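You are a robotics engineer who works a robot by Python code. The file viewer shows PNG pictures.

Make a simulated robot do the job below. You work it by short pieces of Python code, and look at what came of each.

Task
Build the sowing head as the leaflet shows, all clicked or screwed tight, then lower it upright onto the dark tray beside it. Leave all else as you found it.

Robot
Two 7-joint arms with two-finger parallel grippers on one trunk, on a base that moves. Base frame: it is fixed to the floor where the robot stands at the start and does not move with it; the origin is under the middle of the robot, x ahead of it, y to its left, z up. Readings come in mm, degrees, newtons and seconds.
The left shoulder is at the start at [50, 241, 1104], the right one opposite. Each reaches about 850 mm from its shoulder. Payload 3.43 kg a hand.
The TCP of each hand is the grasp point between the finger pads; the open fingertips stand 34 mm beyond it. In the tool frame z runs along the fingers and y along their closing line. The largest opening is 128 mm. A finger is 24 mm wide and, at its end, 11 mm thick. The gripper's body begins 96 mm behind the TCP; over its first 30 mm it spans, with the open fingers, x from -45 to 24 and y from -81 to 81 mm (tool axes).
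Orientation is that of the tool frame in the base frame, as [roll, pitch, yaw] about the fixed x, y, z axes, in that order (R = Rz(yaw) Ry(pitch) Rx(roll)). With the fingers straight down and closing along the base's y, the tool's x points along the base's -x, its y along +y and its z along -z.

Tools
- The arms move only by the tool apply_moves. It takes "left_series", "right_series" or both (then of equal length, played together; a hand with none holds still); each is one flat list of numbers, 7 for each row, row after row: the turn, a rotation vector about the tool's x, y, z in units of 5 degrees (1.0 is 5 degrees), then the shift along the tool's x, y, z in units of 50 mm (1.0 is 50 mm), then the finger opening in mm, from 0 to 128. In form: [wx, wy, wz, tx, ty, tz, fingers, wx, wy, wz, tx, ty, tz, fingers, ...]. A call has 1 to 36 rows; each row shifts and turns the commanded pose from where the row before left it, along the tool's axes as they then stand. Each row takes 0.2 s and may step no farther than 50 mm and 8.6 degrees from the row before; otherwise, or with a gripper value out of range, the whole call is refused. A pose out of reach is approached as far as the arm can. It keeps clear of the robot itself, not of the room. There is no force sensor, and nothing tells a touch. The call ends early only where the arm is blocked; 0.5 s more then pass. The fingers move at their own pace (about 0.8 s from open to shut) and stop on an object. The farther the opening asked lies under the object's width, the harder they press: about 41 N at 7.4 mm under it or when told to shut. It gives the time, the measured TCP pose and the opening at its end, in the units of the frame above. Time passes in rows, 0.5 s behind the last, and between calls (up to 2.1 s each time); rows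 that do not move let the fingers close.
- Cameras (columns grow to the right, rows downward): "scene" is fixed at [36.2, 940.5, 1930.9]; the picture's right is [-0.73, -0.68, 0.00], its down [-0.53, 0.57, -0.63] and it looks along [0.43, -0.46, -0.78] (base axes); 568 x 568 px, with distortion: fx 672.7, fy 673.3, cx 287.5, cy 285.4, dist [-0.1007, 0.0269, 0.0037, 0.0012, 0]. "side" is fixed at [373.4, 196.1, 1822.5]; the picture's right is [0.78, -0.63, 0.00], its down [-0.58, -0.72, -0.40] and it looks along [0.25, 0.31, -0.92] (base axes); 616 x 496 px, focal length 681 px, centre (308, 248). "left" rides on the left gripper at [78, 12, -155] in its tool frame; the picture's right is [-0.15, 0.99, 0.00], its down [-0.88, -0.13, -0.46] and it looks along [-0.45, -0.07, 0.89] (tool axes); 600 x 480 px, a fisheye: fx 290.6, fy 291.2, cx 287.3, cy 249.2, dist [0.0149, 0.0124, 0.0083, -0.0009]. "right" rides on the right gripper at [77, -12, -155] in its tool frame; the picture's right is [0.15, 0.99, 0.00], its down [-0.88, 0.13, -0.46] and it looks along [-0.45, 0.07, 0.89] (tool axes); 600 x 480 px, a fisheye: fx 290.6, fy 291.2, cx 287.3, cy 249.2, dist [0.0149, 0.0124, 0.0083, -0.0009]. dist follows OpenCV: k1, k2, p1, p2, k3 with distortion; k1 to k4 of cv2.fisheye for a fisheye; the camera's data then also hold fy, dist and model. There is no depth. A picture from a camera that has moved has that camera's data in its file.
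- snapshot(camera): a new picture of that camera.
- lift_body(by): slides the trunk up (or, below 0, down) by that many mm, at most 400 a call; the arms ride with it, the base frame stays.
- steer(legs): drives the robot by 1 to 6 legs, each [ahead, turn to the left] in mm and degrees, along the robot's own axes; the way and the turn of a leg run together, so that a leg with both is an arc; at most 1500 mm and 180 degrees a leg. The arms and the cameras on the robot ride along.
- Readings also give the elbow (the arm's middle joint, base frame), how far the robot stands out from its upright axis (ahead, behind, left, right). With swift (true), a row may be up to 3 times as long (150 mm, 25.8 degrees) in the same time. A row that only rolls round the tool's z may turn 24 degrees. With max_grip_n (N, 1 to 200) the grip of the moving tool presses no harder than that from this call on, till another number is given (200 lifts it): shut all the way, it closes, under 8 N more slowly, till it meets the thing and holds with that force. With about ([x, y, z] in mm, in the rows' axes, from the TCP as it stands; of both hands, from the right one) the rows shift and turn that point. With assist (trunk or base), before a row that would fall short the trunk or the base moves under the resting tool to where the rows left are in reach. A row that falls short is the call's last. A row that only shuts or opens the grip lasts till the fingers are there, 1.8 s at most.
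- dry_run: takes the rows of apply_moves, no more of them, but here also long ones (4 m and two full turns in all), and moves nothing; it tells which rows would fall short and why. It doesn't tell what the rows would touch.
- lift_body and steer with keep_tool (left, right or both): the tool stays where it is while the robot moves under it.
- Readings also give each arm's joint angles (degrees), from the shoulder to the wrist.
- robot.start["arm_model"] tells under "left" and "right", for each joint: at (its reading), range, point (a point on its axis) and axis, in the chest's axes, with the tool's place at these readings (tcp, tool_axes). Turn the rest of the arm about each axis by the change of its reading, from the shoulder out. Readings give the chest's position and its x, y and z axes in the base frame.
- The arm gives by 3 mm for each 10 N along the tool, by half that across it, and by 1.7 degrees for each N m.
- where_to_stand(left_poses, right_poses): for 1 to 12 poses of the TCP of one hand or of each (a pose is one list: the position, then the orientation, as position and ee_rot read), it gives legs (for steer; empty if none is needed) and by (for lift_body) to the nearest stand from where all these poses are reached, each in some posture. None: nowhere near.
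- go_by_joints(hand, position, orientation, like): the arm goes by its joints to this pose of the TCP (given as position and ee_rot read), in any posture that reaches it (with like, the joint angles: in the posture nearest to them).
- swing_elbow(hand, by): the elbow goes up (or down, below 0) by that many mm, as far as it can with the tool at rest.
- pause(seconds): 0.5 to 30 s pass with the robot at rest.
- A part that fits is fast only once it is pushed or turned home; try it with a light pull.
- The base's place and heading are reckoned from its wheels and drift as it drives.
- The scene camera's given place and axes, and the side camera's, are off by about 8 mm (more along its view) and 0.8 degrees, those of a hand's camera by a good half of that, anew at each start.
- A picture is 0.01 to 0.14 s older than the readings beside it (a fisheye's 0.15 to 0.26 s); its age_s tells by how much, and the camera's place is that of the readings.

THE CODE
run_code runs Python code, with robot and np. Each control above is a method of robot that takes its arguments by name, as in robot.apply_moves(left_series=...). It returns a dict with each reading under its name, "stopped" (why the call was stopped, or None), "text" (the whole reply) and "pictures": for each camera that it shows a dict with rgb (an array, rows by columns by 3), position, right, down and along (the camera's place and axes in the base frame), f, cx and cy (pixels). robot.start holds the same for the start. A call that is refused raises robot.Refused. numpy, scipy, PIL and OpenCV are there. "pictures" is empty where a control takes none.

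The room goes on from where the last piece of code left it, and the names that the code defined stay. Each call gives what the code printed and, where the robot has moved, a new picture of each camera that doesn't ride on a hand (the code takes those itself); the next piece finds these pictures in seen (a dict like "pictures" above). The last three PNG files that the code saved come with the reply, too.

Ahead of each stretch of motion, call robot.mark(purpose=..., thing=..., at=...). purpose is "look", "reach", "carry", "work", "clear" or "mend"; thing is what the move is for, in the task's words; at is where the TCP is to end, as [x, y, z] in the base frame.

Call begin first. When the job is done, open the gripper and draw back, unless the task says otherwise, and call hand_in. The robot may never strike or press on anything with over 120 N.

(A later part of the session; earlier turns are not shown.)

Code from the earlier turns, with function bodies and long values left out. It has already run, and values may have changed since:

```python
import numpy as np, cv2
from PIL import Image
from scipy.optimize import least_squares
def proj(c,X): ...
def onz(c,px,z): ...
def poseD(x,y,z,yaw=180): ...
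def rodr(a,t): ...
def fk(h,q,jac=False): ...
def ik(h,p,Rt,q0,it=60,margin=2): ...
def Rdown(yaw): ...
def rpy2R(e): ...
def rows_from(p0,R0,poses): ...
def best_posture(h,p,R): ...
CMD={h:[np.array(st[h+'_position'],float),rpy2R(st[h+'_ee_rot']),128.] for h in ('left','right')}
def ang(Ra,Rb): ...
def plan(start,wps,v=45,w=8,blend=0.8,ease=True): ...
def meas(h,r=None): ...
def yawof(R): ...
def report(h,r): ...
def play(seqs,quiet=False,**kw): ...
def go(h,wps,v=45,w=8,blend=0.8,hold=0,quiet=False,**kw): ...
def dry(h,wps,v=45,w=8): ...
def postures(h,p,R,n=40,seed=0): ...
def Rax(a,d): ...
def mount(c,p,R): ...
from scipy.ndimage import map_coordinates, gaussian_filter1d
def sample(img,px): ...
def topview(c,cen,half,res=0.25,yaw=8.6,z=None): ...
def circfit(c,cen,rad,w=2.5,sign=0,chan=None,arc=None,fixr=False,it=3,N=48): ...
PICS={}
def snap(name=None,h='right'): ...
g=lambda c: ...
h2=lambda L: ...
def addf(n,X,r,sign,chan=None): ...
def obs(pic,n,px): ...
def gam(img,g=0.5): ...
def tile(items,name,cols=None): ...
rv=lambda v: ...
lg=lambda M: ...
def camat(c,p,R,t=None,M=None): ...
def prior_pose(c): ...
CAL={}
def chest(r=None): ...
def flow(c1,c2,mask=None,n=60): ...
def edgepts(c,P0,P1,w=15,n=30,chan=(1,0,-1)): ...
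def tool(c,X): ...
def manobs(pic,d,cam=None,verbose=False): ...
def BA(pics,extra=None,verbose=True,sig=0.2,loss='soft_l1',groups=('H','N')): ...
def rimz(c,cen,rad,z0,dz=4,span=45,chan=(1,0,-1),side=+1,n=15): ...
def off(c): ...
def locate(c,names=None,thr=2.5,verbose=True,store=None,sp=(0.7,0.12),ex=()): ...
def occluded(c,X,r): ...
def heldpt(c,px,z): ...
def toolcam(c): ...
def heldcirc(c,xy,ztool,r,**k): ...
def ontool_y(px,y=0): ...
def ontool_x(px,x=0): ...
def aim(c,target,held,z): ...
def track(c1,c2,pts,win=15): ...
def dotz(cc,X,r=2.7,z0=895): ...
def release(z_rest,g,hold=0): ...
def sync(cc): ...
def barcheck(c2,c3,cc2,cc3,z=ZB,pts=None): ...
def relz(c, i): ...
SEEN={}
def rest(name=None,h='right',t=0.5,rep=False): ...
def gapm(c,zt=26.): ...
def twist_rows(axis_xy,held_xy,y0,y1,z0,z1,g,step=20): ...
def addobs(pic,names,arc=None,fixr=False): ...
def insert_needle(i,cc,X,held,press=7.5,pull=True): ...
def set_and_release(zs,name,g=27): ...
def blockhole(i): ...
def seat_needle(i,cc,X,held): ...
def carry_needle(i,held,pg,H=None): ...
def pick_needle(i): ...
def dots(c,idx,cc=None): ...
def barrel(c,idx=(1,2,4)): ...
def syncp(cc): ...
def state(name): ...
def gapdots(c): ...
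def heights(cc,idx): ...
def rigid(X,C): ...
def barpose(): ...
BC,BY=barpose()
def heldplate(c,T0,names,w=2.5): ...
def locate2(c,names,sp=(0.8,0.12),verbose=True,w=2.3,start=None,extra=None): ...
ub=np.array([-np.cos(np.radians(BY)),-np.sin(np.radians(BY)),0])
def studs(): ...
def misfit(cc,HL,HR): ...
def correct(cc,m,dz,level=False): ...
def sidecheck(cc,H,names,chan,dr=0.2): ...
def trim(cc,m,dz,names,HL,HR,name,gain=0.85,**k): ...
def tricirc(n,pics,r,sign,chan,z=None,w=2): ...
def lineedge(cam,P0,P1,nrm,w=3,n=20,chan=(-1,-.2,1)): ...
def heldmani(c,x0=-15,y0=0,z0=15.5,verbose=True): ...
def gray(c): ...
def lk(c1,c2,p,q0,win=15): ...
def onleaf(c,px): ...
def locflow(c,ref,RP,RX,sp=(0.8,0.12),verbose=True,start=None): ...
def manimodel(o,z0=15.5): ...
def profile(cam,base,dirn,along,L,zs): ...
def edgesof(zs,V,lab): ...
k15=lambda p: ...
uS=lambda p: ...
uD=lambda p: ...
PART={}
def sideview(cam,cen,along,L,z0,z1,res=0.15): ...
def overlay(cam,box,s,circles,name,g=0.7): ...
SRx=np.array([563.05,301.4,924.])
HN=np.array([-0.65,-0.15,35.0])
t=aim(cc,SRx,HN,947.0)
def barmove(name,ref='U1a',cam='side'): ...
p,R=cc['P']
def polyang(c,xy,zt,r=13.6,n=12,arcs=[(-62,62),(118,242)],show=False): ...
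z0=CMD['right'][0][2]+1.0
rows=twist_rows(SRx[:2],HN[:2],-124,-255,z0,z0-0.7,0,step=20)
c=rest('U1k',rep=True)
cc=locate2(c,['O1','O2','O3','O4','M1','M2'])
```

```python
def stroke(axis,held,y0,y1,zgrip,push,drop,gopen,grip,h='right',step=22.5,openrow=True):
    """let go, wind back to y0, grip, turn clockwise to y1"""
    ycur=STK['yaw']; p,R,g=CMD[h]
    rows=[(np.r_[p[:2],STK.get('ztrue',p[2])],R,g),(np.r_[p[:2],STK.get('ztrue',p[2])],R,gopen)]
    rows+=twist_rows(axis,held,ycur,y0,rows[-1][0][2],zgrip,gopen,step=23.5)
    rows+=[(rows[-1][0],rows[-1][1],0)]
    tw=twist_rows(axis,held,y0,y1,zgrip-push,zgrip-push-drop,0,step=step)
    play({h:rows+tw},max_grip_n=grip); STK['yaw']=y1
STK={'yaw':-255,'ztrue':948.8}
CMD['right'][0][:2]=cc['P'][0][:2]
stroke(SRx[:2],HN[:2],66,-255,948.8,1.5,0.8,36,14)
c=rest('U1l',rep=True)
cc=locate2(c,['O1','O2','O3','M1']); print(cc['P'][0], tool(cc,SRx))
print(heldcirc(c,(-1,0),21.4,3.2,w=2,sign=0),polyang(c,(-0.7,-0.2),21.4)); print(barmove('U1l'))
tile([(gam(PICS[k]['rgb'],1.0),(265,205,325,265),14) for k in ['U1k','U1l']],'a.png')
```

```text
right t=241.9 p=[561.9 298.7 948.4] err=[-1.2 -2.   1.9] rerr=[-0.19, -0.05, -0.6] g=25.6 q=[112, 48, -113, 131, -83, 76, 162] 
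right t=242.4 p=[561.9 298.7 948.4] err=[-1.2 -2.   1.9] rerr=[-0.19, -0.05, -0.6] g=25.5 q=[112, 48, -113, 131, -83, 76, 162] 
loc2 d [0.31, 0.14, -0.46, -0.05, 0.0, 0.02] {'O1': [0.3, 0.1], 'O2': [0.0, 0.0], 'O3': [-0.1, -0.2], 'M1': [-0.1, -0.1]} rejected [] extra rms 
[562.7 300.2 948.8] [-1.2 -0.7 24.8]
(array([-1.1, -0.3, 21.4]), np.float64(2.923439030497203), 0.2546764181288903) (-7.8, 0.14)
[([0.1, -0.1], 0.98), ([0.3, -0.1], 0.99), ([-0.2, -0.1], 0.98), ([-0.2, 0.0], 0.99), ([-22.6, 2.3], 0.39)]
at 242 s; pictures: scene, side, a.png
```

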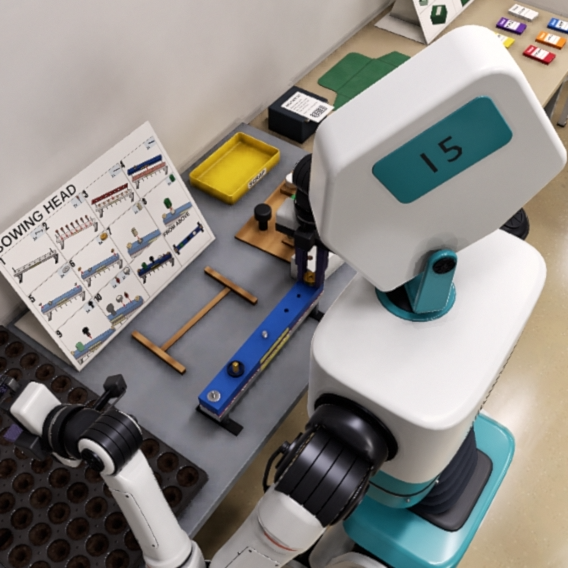

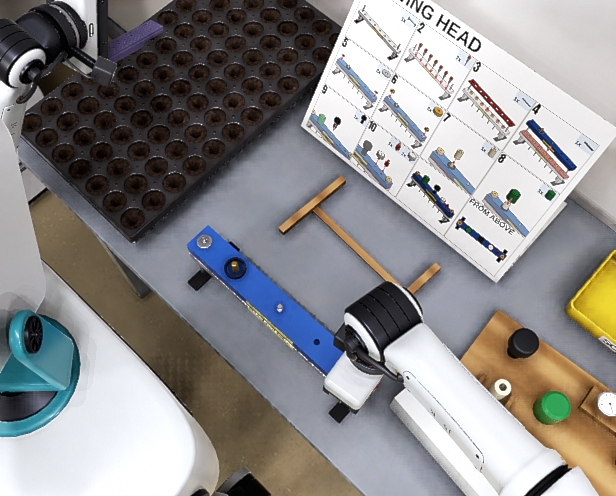

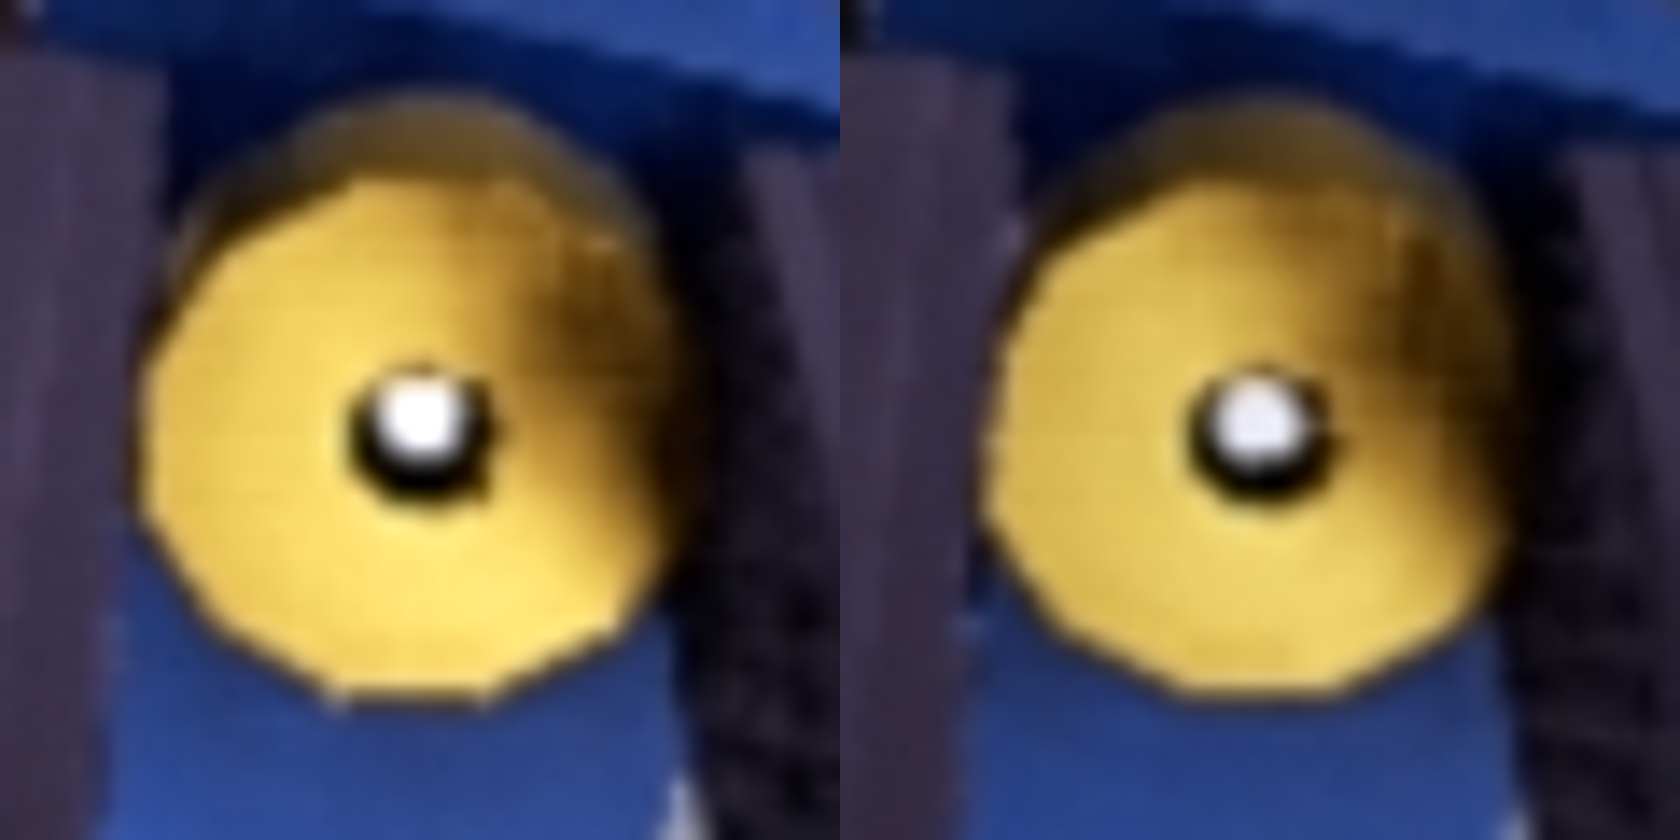

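```python
def polyw(cam,cen,r=13.6,n=12,arcs=[(0,360)],ret=False):
    th=np.radians(np.concatenate([np.arange(a,b,1.5) for a,b in arcs])); D=np.c_[np.cos(th),np.sin(th),0*th]
    cen=np.array(cen,float); rs=r+np.linspace(-1.6,1.6,41)
    V=sample(cam['rgb'],proj(cam,(cen+D[:,None,:]*rs[None,:,None]).reshape(-1,3))).reshape(len(th),41,3)
    G=np.linalg.norm(gaussian_filter1d(V,2.0,axis=1,order=1,mode='nearest'),axis=2); W=np.clip(G-0.6*G.max(1,keepdims=True),0,None); re=(W*rs).sum(1)/W.sum(1)
    out={}
    for n_ in (8,10,12,14,16,24):
        A=np.c_[np.cos(n_*th),np.sin(n_*th),np.ones_like(th),np.cos(th),np.sin(th),np.cos(2*th),np.sin(2*th)]
        s=least_squares(lambda a:A@a-re,np.r_[0,0,r,0,0,0,0],loss='cauchy',f_scale=0.15).x
        out[n_]=(round(float(np.degrees(np.arctan2(s[1],s[0]))/n_),1),round(float(np.hypot(s[0],s[1])),2))
    return out
for k in ['N1','N2','N3','U1a','U1b']:
    ck=PICS[k]; ck=camat(ck,*prior_pose(ck)); Xh_,_,_=circfit(ck,PART['U1'],13.6,w=3,sign=0)
    print(k,round(yawof(ck['P'][1])),polyw(ck,Xh_))
ks=['U1b','U1d','U1g','U1h','U1i','U1j','U1k','U1l']
ims=[topview(toolcam(PICS[k]),(0.7,-0.2,-21.4),18,res=0.08,yaw=0) for k in ks]
Image.fromarray(np.vstack([np.hstack(ims[:4]),np.hstack(ims[4:])])).save('a.png')
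```

```text
N1 -67 {8: (-16.3, 0.07), 10: (-8.3, 0.02), 12: (2.5, 0.18), 14: (-0.3, 0.06), 16: (6.5, 0.01), 24: (-3.0, 0.05)}
N2 -67 {8: (-15.1, 0.08), 10: (15.4, 0.1), 12: (4.4, 0.18), 14: (-8.1, 0.03), 16: (4.2, 0.05), 24: (1.1, 0.06)}
N3 -67 {8: (5.5, 0.02), 10: (12.1, 0.05), 12: (4.9, 0.15), 14: (4.7, 0.05), 16: (0.9, 0.06), 24: (-7.3, 0.01)}
U1a -79 {8: (15.1, 0.13), 10: (13.7, 0.18), 12: (4.0, 0.19), 14: (-6.6, 0.11), 16: (10.6, 0.08), 24: (3.9, 0.08)}
U1b -79 {8: (-5.1, 0.16), 10: (-4.8, 0.06), 12: (3.1, 0.2), 14: (-2.7, 0.04), 16: (-4.4, 0.09), 24: (2.4, 0.09)}
at 242 s; pictures: a.png
```

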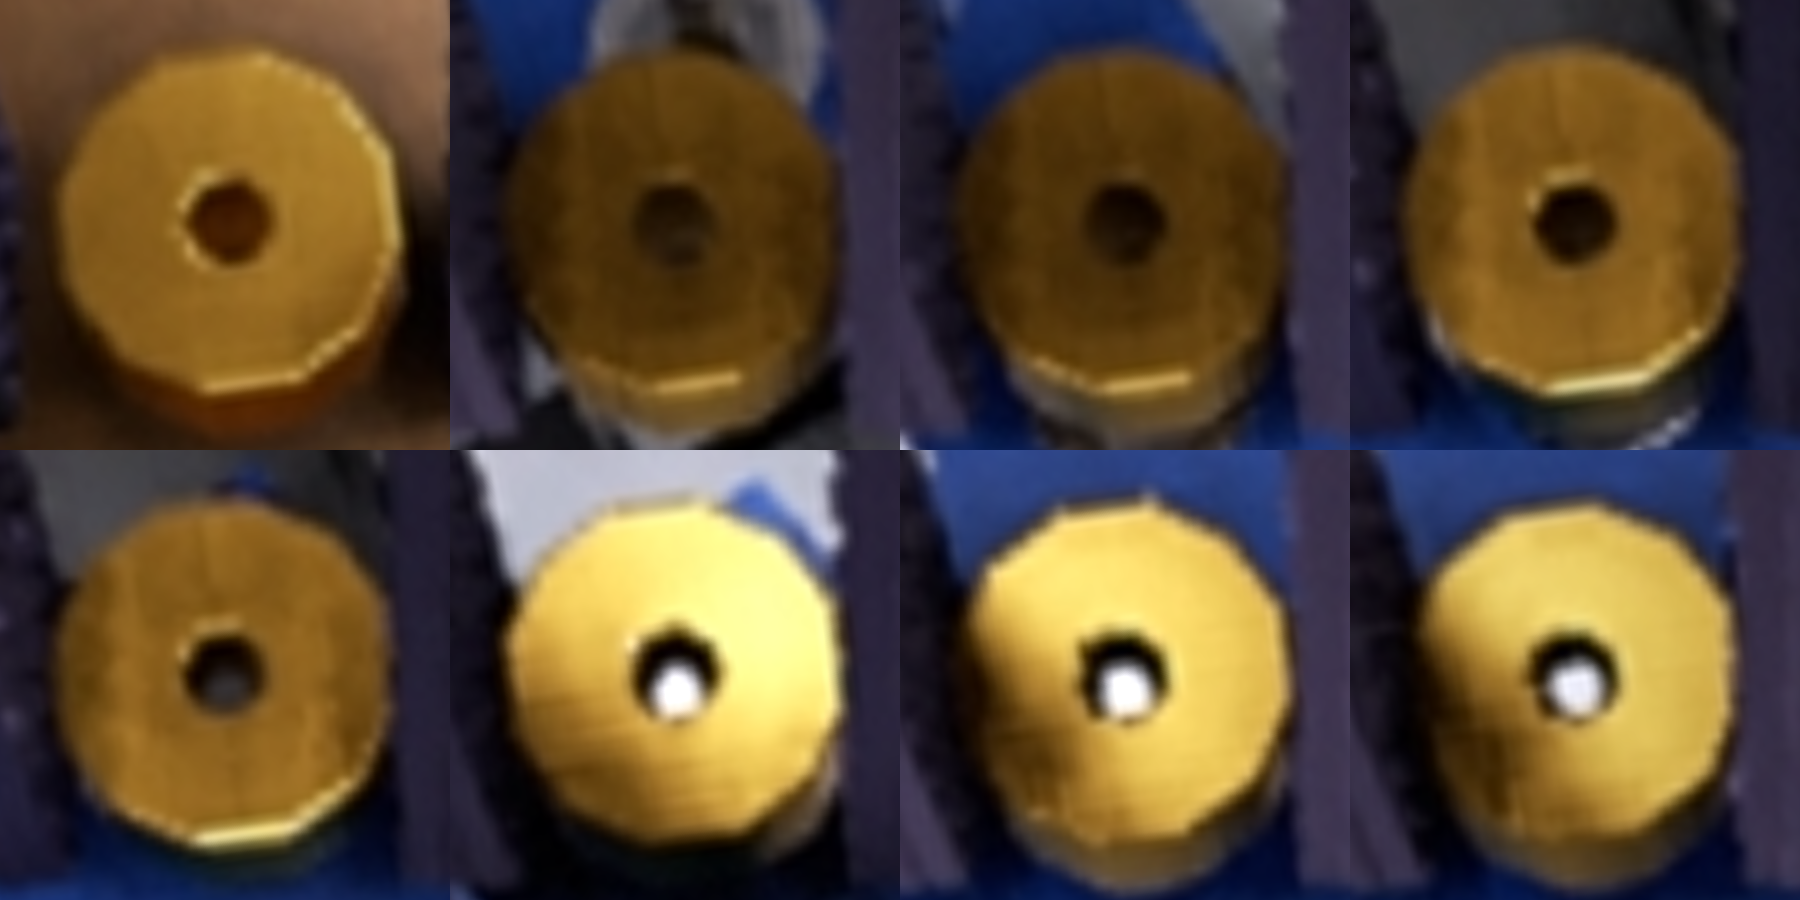

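```python
from scipy.ndimage import gaussian_filter
def streak(c,xy=(-0.7,-0.2),zt=21.4,r0=5.0,r1=11.5,res=0.15,half=15):
    tv=topview(toolcam(c),(-xy[0],xy[1],-zt),half,res=res,yaw=0).astype(np.float32); g=tv[...,0]*.4+tv[...,1]*.6
    n=g.shape[0]; yy,xx=(np.mgrid[:n,:n]-n/2+.5)*res; rr=np.hypot(xx,yy); m=((rr>r0)&(rr<r1)).astype(np.float32)
    lo=gaussian_filter(g*m,0.8/res)/np.maximum(gaussian_filter(m,0.8/res),1e-3); hp=(g-lo)*m
    return hp
hs=[streak(PICS[k]) for k in ks]
ims=[cv2.resize(np.clip(128+h*25,0,255).astype(np.uint8),None,fx=2.2,fy=2.2,interpolation=cv2.INTER_CUBIC) for h in hs]
Image.fromarray(np.vstack([np.hstack(ims[:4]),np.hstack(ims[4:])])).save('a.png')
a_,b_=PICS['U1k'],PICS['U1l']
def cent(c,x,y,r=3):
    g=c['rgb'][...,2].astype(float); w=np.clip(g[y-r:y+r+1,x-r:x+r+1]-120,0,None); yy,xx=np.mgrid[y-r:y+r+1,x-r:x+r+1]; return (w*xx).sum()/w.sum(),(w*yy).sum()/w.sum()
for k in ['U1j','U1k','U1l']:
    ck=PICS[k]; q=cent(ck,295,234); Xo,rr,e=heldcirc(ck,(-1,0),21.4,13.6,w=2,sign=0,arc=[(-50,50),(130,230)]); 
    print(k,np.round(q,2),np.round(Xo,2),round(rr,2), np.round(proj(toolcam(ck),[-Xo[0],Xo[1],-21.4])[0]-q,2))
```

```text
U1j [294.4 234.1] [-0.9 -0.1 21.4] 13.32 [0.2 2.3]
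U1k [294.5 234.2] [-0.8  0.1 21.4] 13.29 [0.4 2. ]
U1l [294.4 234.5] [-0.9 -0.1 21.4] 13.12 [0.2 1.9]
at 242 s; pictures: a.png
```

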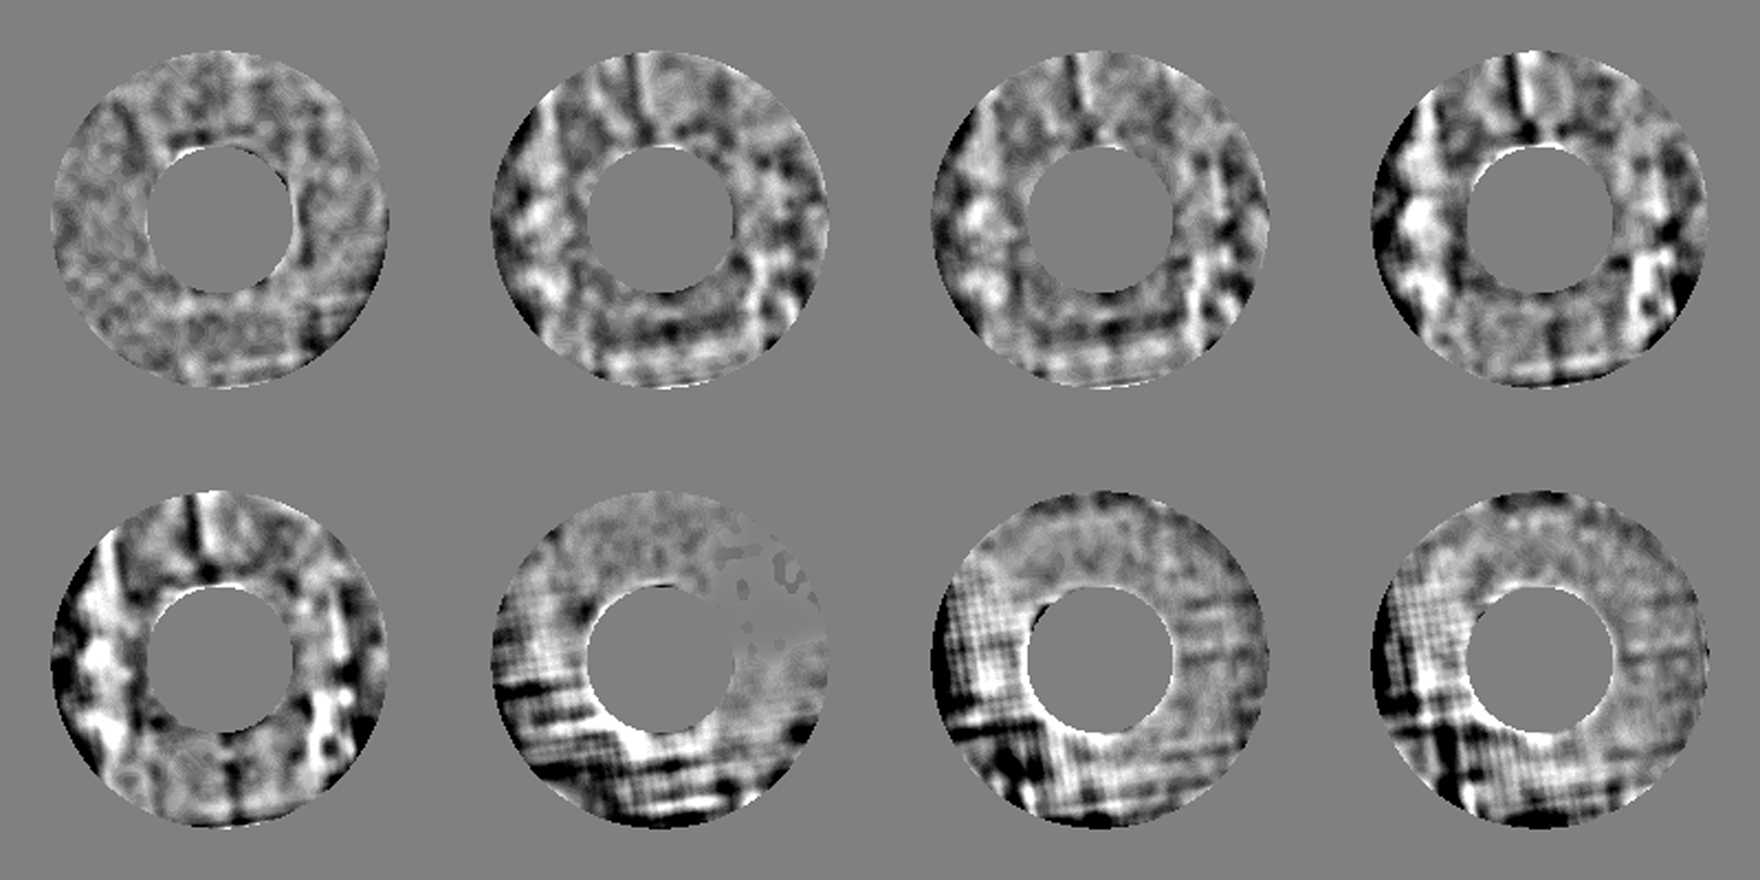

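```python
CMD['right'][0][:2]=cc['P'][0][:2]
p,R,g=CMD['right']; p=np.r_[p[:2],948.5]
rows=[(p,R,g),(p,R,36)]+twist_rows(SRx[:2],HN[:2],-255,-158.5,948.5,948.5,36,step=23.5)
play({'right':rows},max_grip_n=200)
c=rest('U1m',rep=True)
cc=locate2(c,['O1','O2','O3','M1','M2']); print(cc['P'][0], tool(cc,SRx))
Xo,rr,e=heldcirc(c,(-1,0),21.4,13.6,w=2,sign=0); print(Xo,rr,e,polyang(c,Xo[:2],21.4,arcs=[(0,360)])); print(barmove('U1m'))
tile([(gam(PICS[k]['rgb'],1.0),(265,205,325,265),14) for k in ['U1l','U1m']],'a.png')
```

```text
right t=244.6 p=[564.3 302.8 949.1] err=[0.6 1.3 0.6] rerr=[-0.04, 0.09, -0.1] g=35.4 q=[108, 49, -110, 131, -85, 78, 66] 
right t=245.1 p=[564.  302.5 949.2] err=[0.3 1.  0.7] rerr=[0.22, -0.02, 0.0] g=35.4 q=[108, 49, -110, 131, -85, 78, 66] 
loc2 d [0.16, -0.58, -0.21, -0.03, 0.01, -0.01] {'O1': [-0.2, 0.1], 'O2': [-0.0, 0.0], 'O3': [0.1, -0.1], 'M1': [-0.0, -0.0], 'M2': [0.1, -0.1]} rejected [] extra rms 
[563.9 302.6 949.1] [-1.2  0.9 25.1]
[-1.3  0.9 21.4] 13.1808128273534 0.1436603498693838 (-13.3, 0.15)
[([0.1, -0.1], 0.98), ([0.3, -0.1], 0.99), ([-0.2, -0.1], 0.98), ([-5.3, -2.9], 0.37), ([2.4, 0.5], 0.36)]
at 245 s; pictures: scene, side, a.png
```

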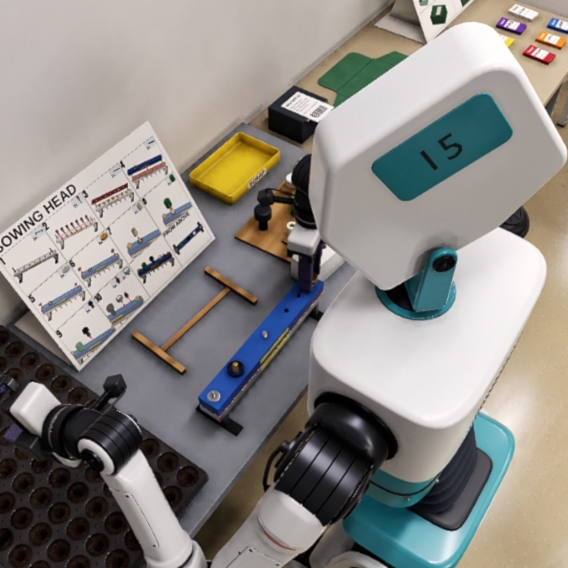

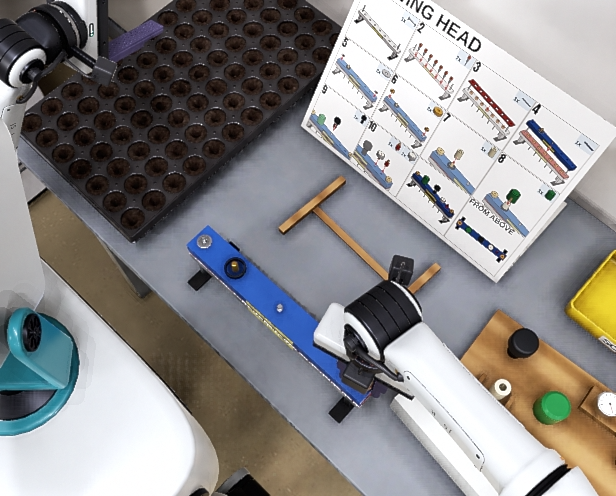

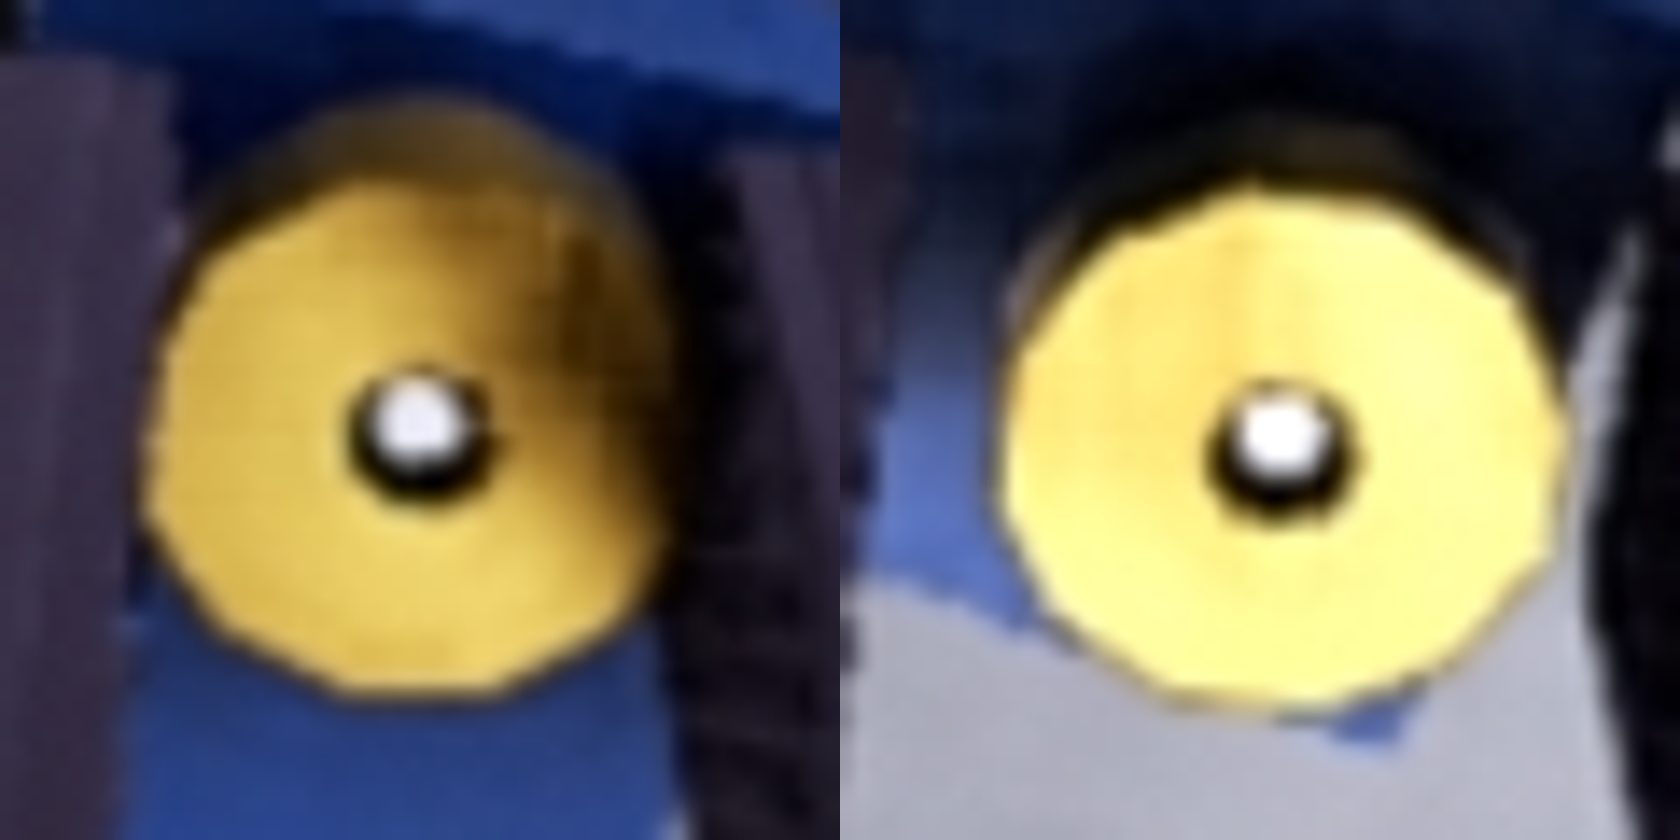

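```python
syncp(cc)
p0=aim(cc,SRx,[-0.8,-0.1,25],949.0); R=CMD['right'][1]
rows=[(p0,R,36),(p0,R,0)]+twist_rows(SRx[:2],[-0.8,-0.1],-158.5,-165.5,948.0,948.0,0,step=3.5)
play({'right':rows},max_grip_n=200)
c=rest('U1n',rep=True)
cc=locate2(c,['O1','O2','O3']); print(cc['P'][0], tool(cc,SRx), yawof(cc['P'][1]))
Xo,rr,e=heldcirc(c,(-1,0),21.4,13.6,w=2,sign=0); print(Xo,rr,e,polyang(c,Xo[:2],21.4)); print(barmove('U1n'))
tile([(gam(PICS[k]['rgb'],1.0),(265,205,325,265),14) for k in ['U1m','U1n']],'a.png')
```

```text
right t=246.6 p=[564.5 301.6 948.6] err=[0.7 0.1 0.6] rerr=[-0.05, -0.22, -0.0] g=24.9 q=[108, 49, -110, 131, -85, 78, 73] 
right t=247.1 p=[564.5 301.6 948.6] err=[0.7 0.1 0.6] rerr=[-0.02, -0.32, -0.1] g=24.9 q=[108, 49, -110, 131, -85, 78, 73] 
loc2 d [0.05, -0.47, 0.14, -0.0, -0.0, 0.04] {'O1': [-0.0, 0.1], 'O2': [0.1, 0.0], 'O3': [-0.0, -0.1]} rejected [] extra rms 
[564.5 301.6 948.7] [-1.6 -0.2 24.6] -165.55465512706814
[-2.  -0.2 21.4] 13.065128686486565 0.13503166363385244 (-9.7, 0.14)
[([0.1, -0.1], 0.98), ([0.2, -0.2], 0.99), ([-0.1, -0.1], 0.98), ([12.8, -45.7], 0.29), ([-0.5, -0.8], 0.45)]
at 247 s; pictures: scene, side, a.png
```

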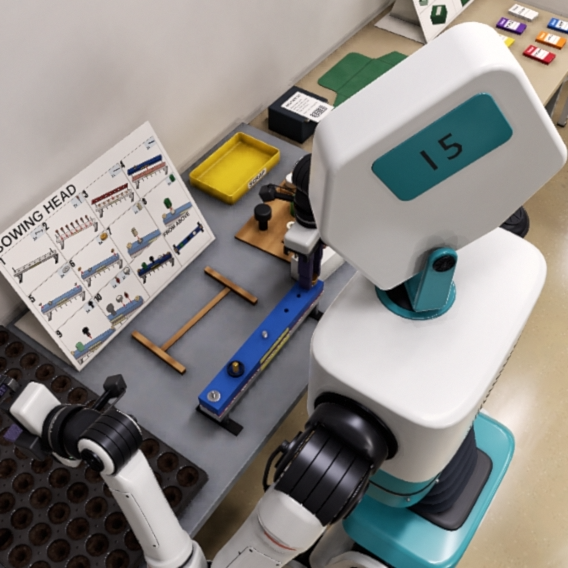

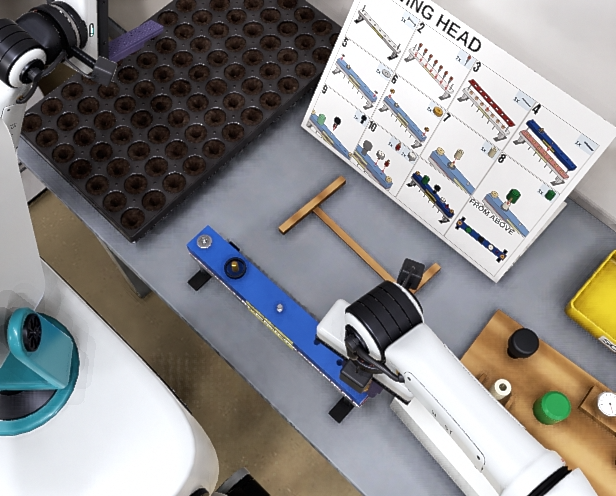

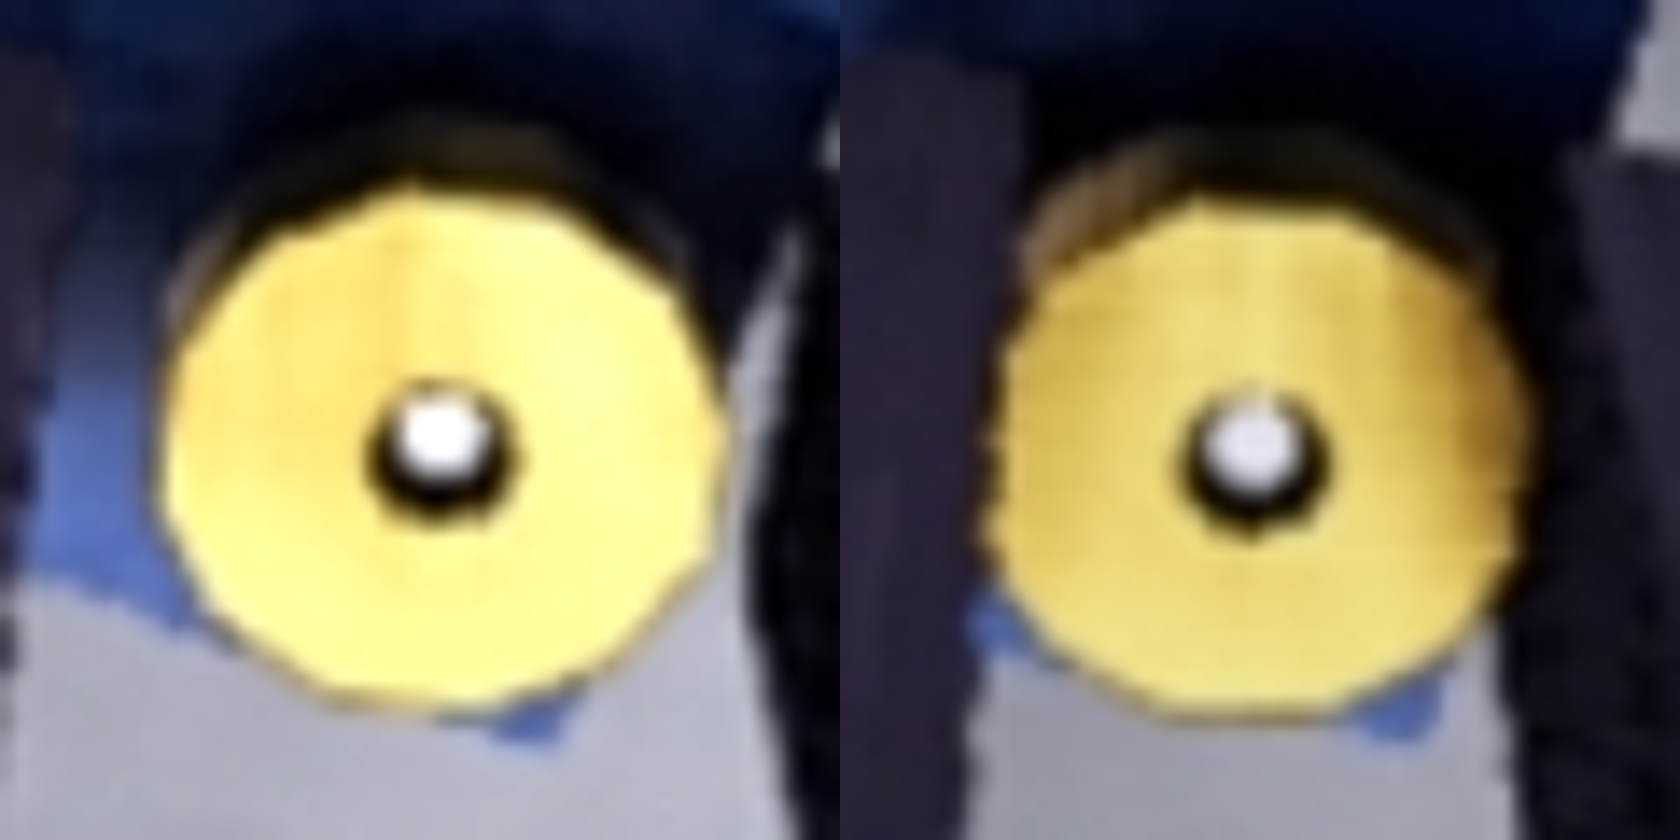

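```python
syncp(cc)
p=CMD['right'][0].copy(); p[2]+=2.6
robot.mark(purpose='work',thing='brass nut 1: light pull check',at=p.round(1).tolist())
go('right',[(p,None,0,2)])
c=rest('U1o',rep=True)
cc=locate2(c,['O1','O2','O3']); print(cc['P'][0], tool(cc,SRx), yawof(cc['P'][1]))
for k in ['U1m','U1n','U1o']:
    ck=PICS[k]; q=cent(ck,295,236); Xo,rr,e=heldcirc(ck,(-1.5,0),21.4,13.3,w=2,sign=0,arc=[(-50,50),(130,230)]); 
    print(k,np.round(q,2),np.round(Xo,2),round(rr,2), np.round(proj(toolcam(ck),[-Xo[0],Xo[1],-21.4])[0]-q,2))
print(barmove('U1o'))
tile([(gam(PICS[k]['rgb'],0.8),(255,195,335,275),11) for k in ['U1n','U1o']],'a.png')
```

```text
right t=247.9 p=[564.5 301.5 948.6] err=[ 0.  -0.1 -2.7] rerr=[0.07, -0.29, -0.1] g=24.9 q=[108, 49, -110, 131, -85, 78, 73] 
right t=248.4 p=[564.5 301.5 948.6] err=[ 0.  -0.1 -2.7] rerr=[0.07, -0.29, -0.1] g=24.9 q=[108, 49, -110, 131, -85, 78, 73] 
loc2 d [-0.74, 0.22, 0.12, -0.01, 0.01, 0.04] {'O1': [-0.1, 0.1], 'O2': [0.0, 0.0], 'O3': [0.1, -0.1]} rejected [] extra rms 
[564.5 301.4 948.7] [-1.5 -0.4 24.7] -165.520529551081
U1m [296.  235.5] [-1.3  0.9 21.4] 13.21 [-0.   1.6]
U1n [294.1 236.1] [-2.  -0.2 21.4] 13.11 [0.1 1.7]
U1o [294.1 236.1] [-1.9 -0.2 21.4] 13.12 [0.  1.7]
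[([0.1, -0.1], 0.98), ([0.2, -0.1], 0.99), ([-0.2, -0.1], 0.98), ([-0.1, 8.2], 0.0), ([-0.5, -1.4], 0.43)]
at 248 s; pictures: scene, side, a.png
```

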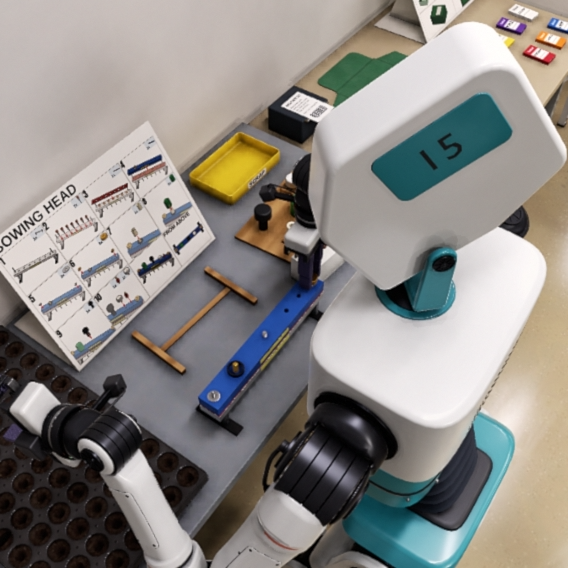

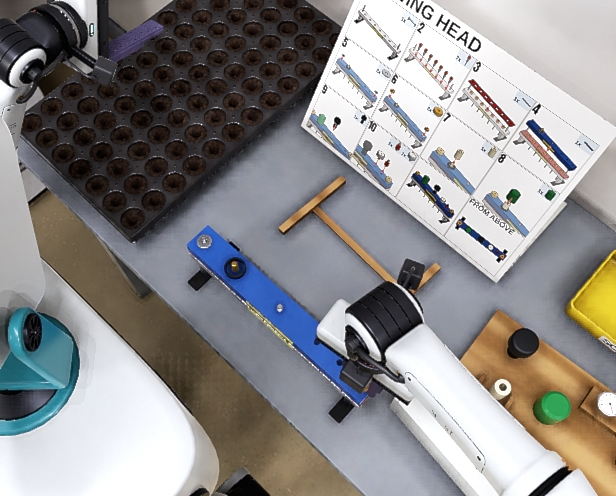

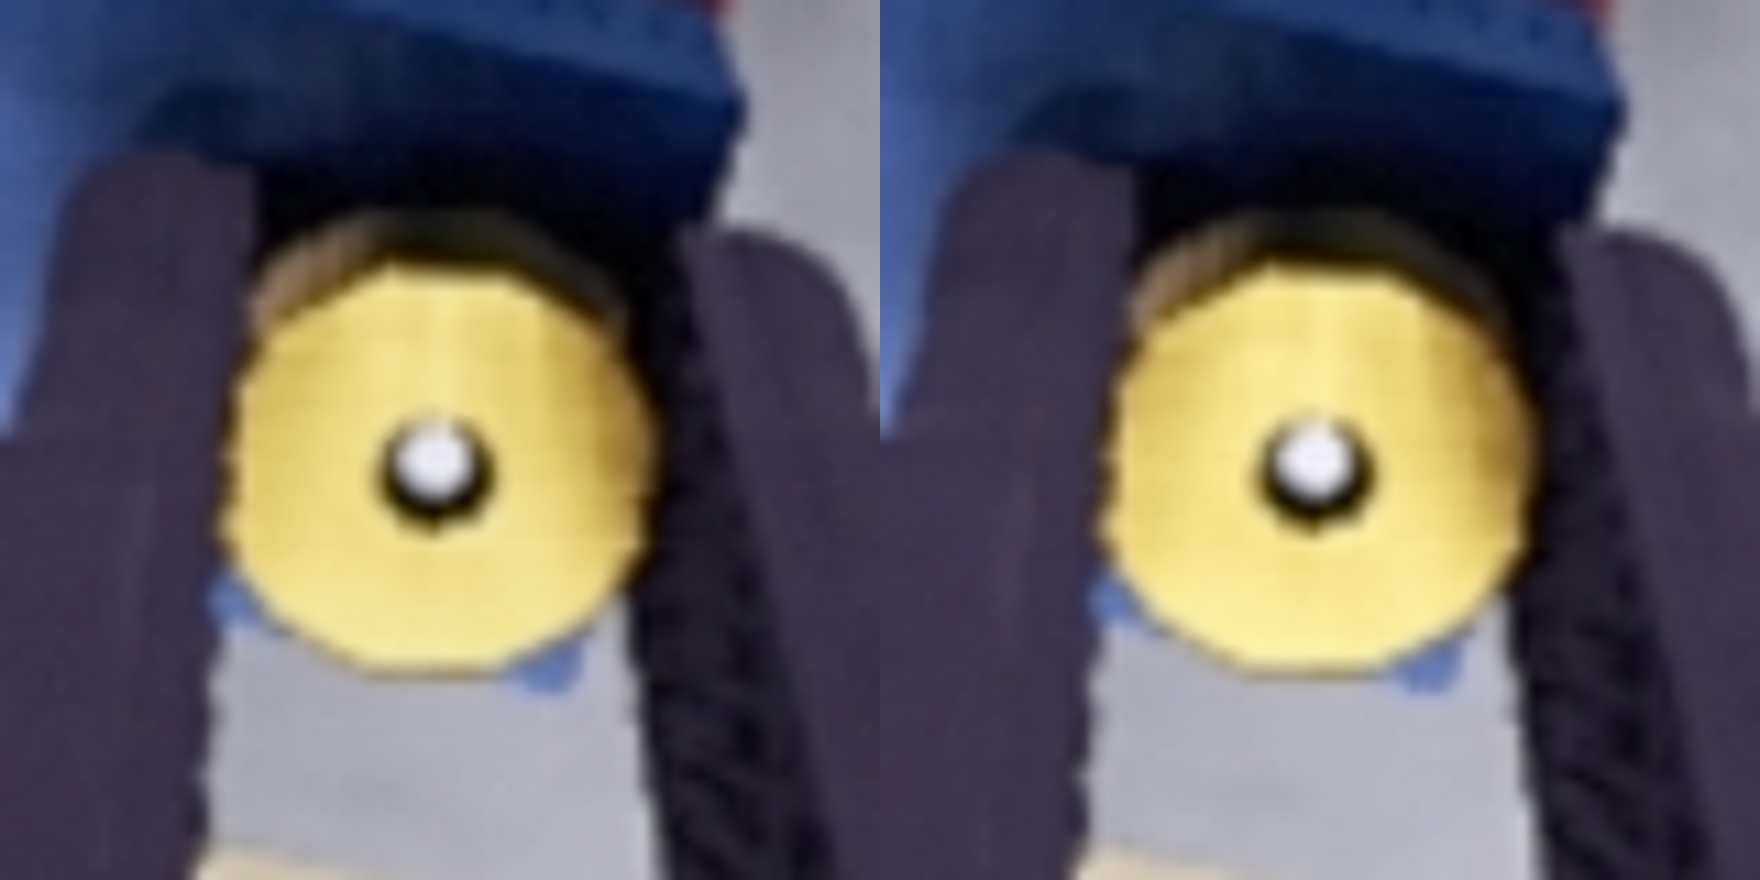

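```python
CMD['right'][0][:2]=cc['P'][0][:2]
robot.mark(purpose='work',thing='brass nut 1: tighten',at=[564,301.5,948])
rows=twist_rows(SRx[:2],[-1.4,-0.2],-165.5,-180.5,948.4,948.0,0,step=5)
r=play({'right':rows},max_grip_n=200)
c=rest('U1p',rep=True)
cc=locate2(c,['O1','O2','O3']); print(cc['P'][0], tool(cc,SRx), yawof(cc['P'][1]))
Xo,rr,e=heldcirc(c,(-1.5,0),21.4,13.3,w=2,sign=0); print(Xo,rr,e,polyang(c,Xo[:2],21.4)); print(barmove('U1p'))
tile([(gam(PICS[k]['rgb'],1.0),(265,205,325,265),14) for k in ['U1o','U1p']],'a.png')
```

```text
right t=249.4 p=[564.3 300.9 948.4] err=[-0.1 -0.3  0.4] rerr=[-0.1, -0.2, -0.2] g=24.9 q=[108, 49, -110, 131, -85, 78, 88] 
right t=249.9 p=[564.3 300.9 948.4] err=[-0.1 -0.3  0.4] rerr=[-0.1, -0.2, -0.2] g=24.9 q=[108, 49, -110, 131, -85, 78, 88] 
loc2 d [0.32, -0.03, -0.19, 0.02, -0.0, 0.06] {'O1': [-0.0, 0.0], 'O2': [0.0, 0.0], 'O3': [-0.0, -0.1]} rejected [] extra rms 
[564.5 301.  948.7] [-1.5 -0.4 24.7] 179.3264718243735
[-2.1 -0.2 21.4] 13.047749977217938 0.17136683300290922 (-9.5, 0.17)
[([0.1, -0.1], 0.98), ([0.2, -0.2], 0.99), ([-0.2, -0.1], 0.98), ([-0.1, 0.2], 0.99), ([-7.9, -5.3], 0.51)]
at 250 s; pictures: scene, side, a.png
```

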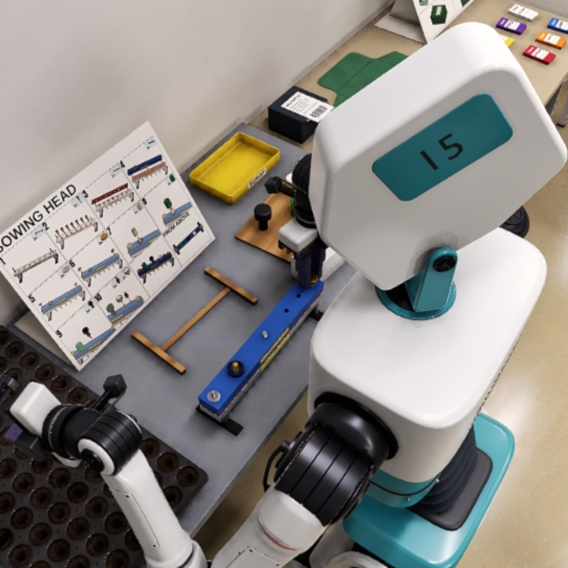

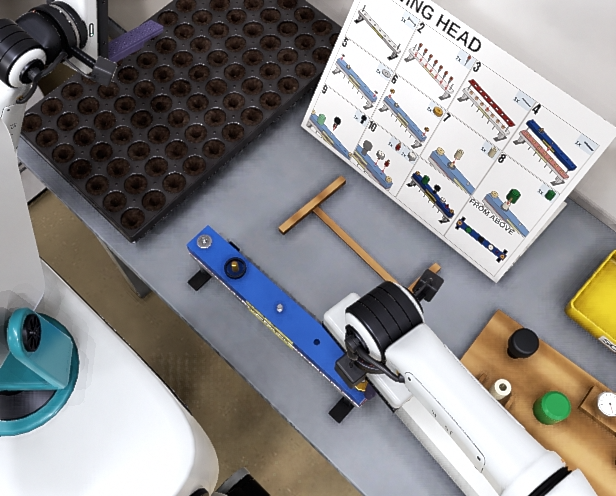

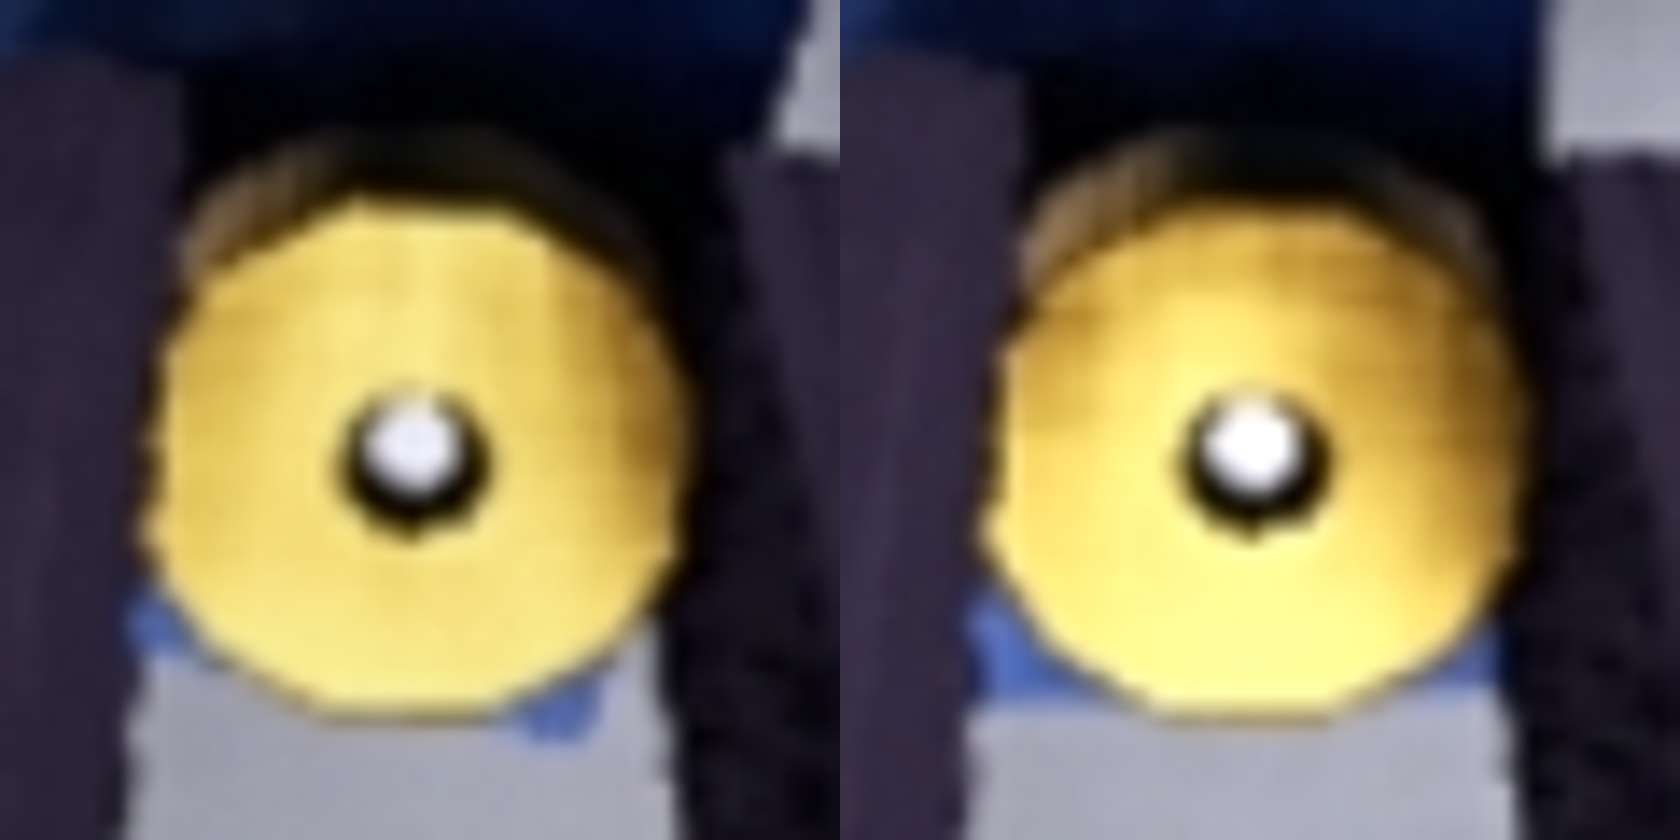

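```python
ks=['U1i','U1j','U1k','U1l','U1m','U1n','U1p']
ims=[]
for k in ks:
    ck=PICS[k]; Xo,rr,e=heldcirc(ck,(-1.2,0),21.4,13.3,w=2,sign=0,arc=[(-50,50),(130,230)],fixr=True)
    Xh_,rh,eh=heldcirc(ck,Xo[:2],21.4,3.3,w=1.2,sign=1,chan=[1,.3,-1.2],fixr=False)
    tv=topview(toolcam(ck),(-Xh_[0],Xh_[1],-21.4),6,res=0.05,yaw=0); ims.append(tv)
    b=tv[...,2].astype(float); pr=b[:,110:130].mean(1); xs=(120-np.arange(240)-.5)*0.05
    j0=np.argmin(np.where((xs>0.8)&(xs<3.3),pr,999)); j1=np.argmax(np.where((xs>-3)&(xs<0.8),pr,-1)); half=(pr[j0]+pr[j1])/2
    edge=np.interp(half,pr[j0:j1+1],xs[j0:j1+1])
    print(k,'outer',np.round(Xo[:2],2).tolist(),'hole',np.round(Xh_[:2],2).tolist(),round(rh,2),'stud edge',round(edge,2),'vs outer',round(edge-Xh_[0]+Xo[0],2),int(pr[j1]))
Image.fromarray(np.hstack(ims)).save('a.png')
```

```text
U1i outer [-1.18, -0.17] hole [-0.54, -0.32] 3.01 stud edge 0.29 vs outer -0.36 50
U1j outer [-0.87, -0.1] hole [-0.45, -0.21] 3.19 stud edge 0.93 vs outer 0.5 255
U1k outer [-0.74, 0.13] hole [-0.25, -0.07] 3.29 stud edge 1.13 vs outer 0.63 255
U1l outer [-0.77, -0.05] hole [-0.35, -0.22] 3.3 stud edge 1.13 vs outer 0.72 254
U1m outer [-1.29, 0.91] hole [-0.96, 0.88] 3.15 stud edge 1.24 vs outer 0.91 255
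U1n outer [-1.97, -0.3] hole [-1.71, -0.24] 3.27 stud edge 1.34 vs outer 1.09 244
U1p outer [-2.13, -0.15] hole [-1.61, -0.21] 3.33 stud edge 1.57 vs outer 1.05 255
at 250 s; pictures: a.png
```

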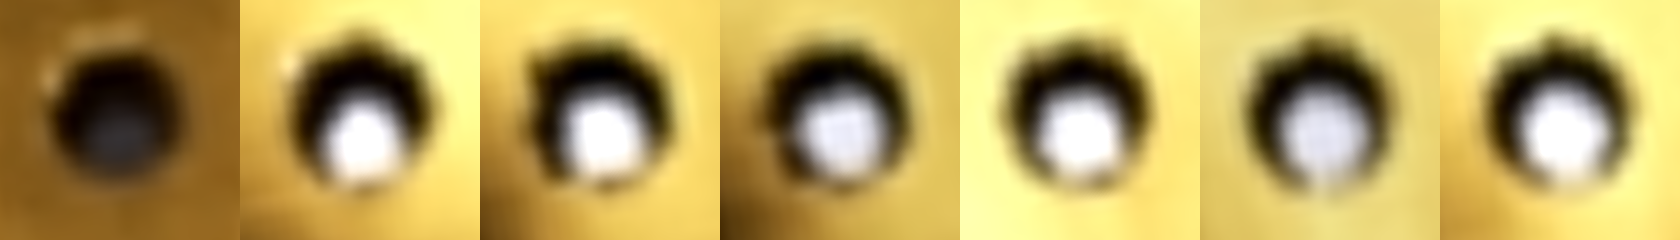

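```python
def nutlook(name,names,axis,zt=21.4,xy=(-1.2,-0.2)):
    c=rest(name,rep=True); cc=locate2(c,names,verbose=False)
    Xo,rr,e=heldcirc(c,xy,zt,13.3,w=2.2,sign=0,arc=[(-50,50),(130,230)],fixr=True)
    print(name,list(cc['got']),'TCP',cc['P'][0].round(2).tolist(),'cmd z',round(CMD['right'][0][2],1),'axis in tool',tool(cc,axis)[:2].round(2).tolist(),'nut',Xo[:2].round(2).tolist(),'phase',polyang(c,Xo[:2],zt),'bar',barmove(name)[:3])
    return c,cc
CMD['right'][0][:2]=cc['P'][0][:2]
robot.mark(purpose='work',thing='brass nut 1: screw down',at=[563,301,947])
rows=twist_rows(SRx[:2],[-1.6,-0.2],-180.5,-255,945.8,945.2,0,step=19)
play({'right':rows},max_grip_n=20,quiet=True)
c,cc=nutlook('U1q',['O1','O2','O3','M1'],SRx)
tile([(gam(PICS[k]['rgb'],1.0),(265,205,325,265),10) for k in ['U1k','U1l','U1q']],'a.png')
```

```text
Traceback (most recent call last):
  File "code140", line 9, in <module>
    play({'right':rows},max_grip_n=20,quiet=True)
    ~~~~^^^^^^^^^^^^^^^^^^^^^^^^^^^^^^^^^^^^^^^^^
  File "code10", line 39, in play
    r=robot.apply_moves(**a,**kw); LAST['r']=r
Refused: row 1 steps farther than a row can; nothing moved
at 250 s; pictures: scene, side
```

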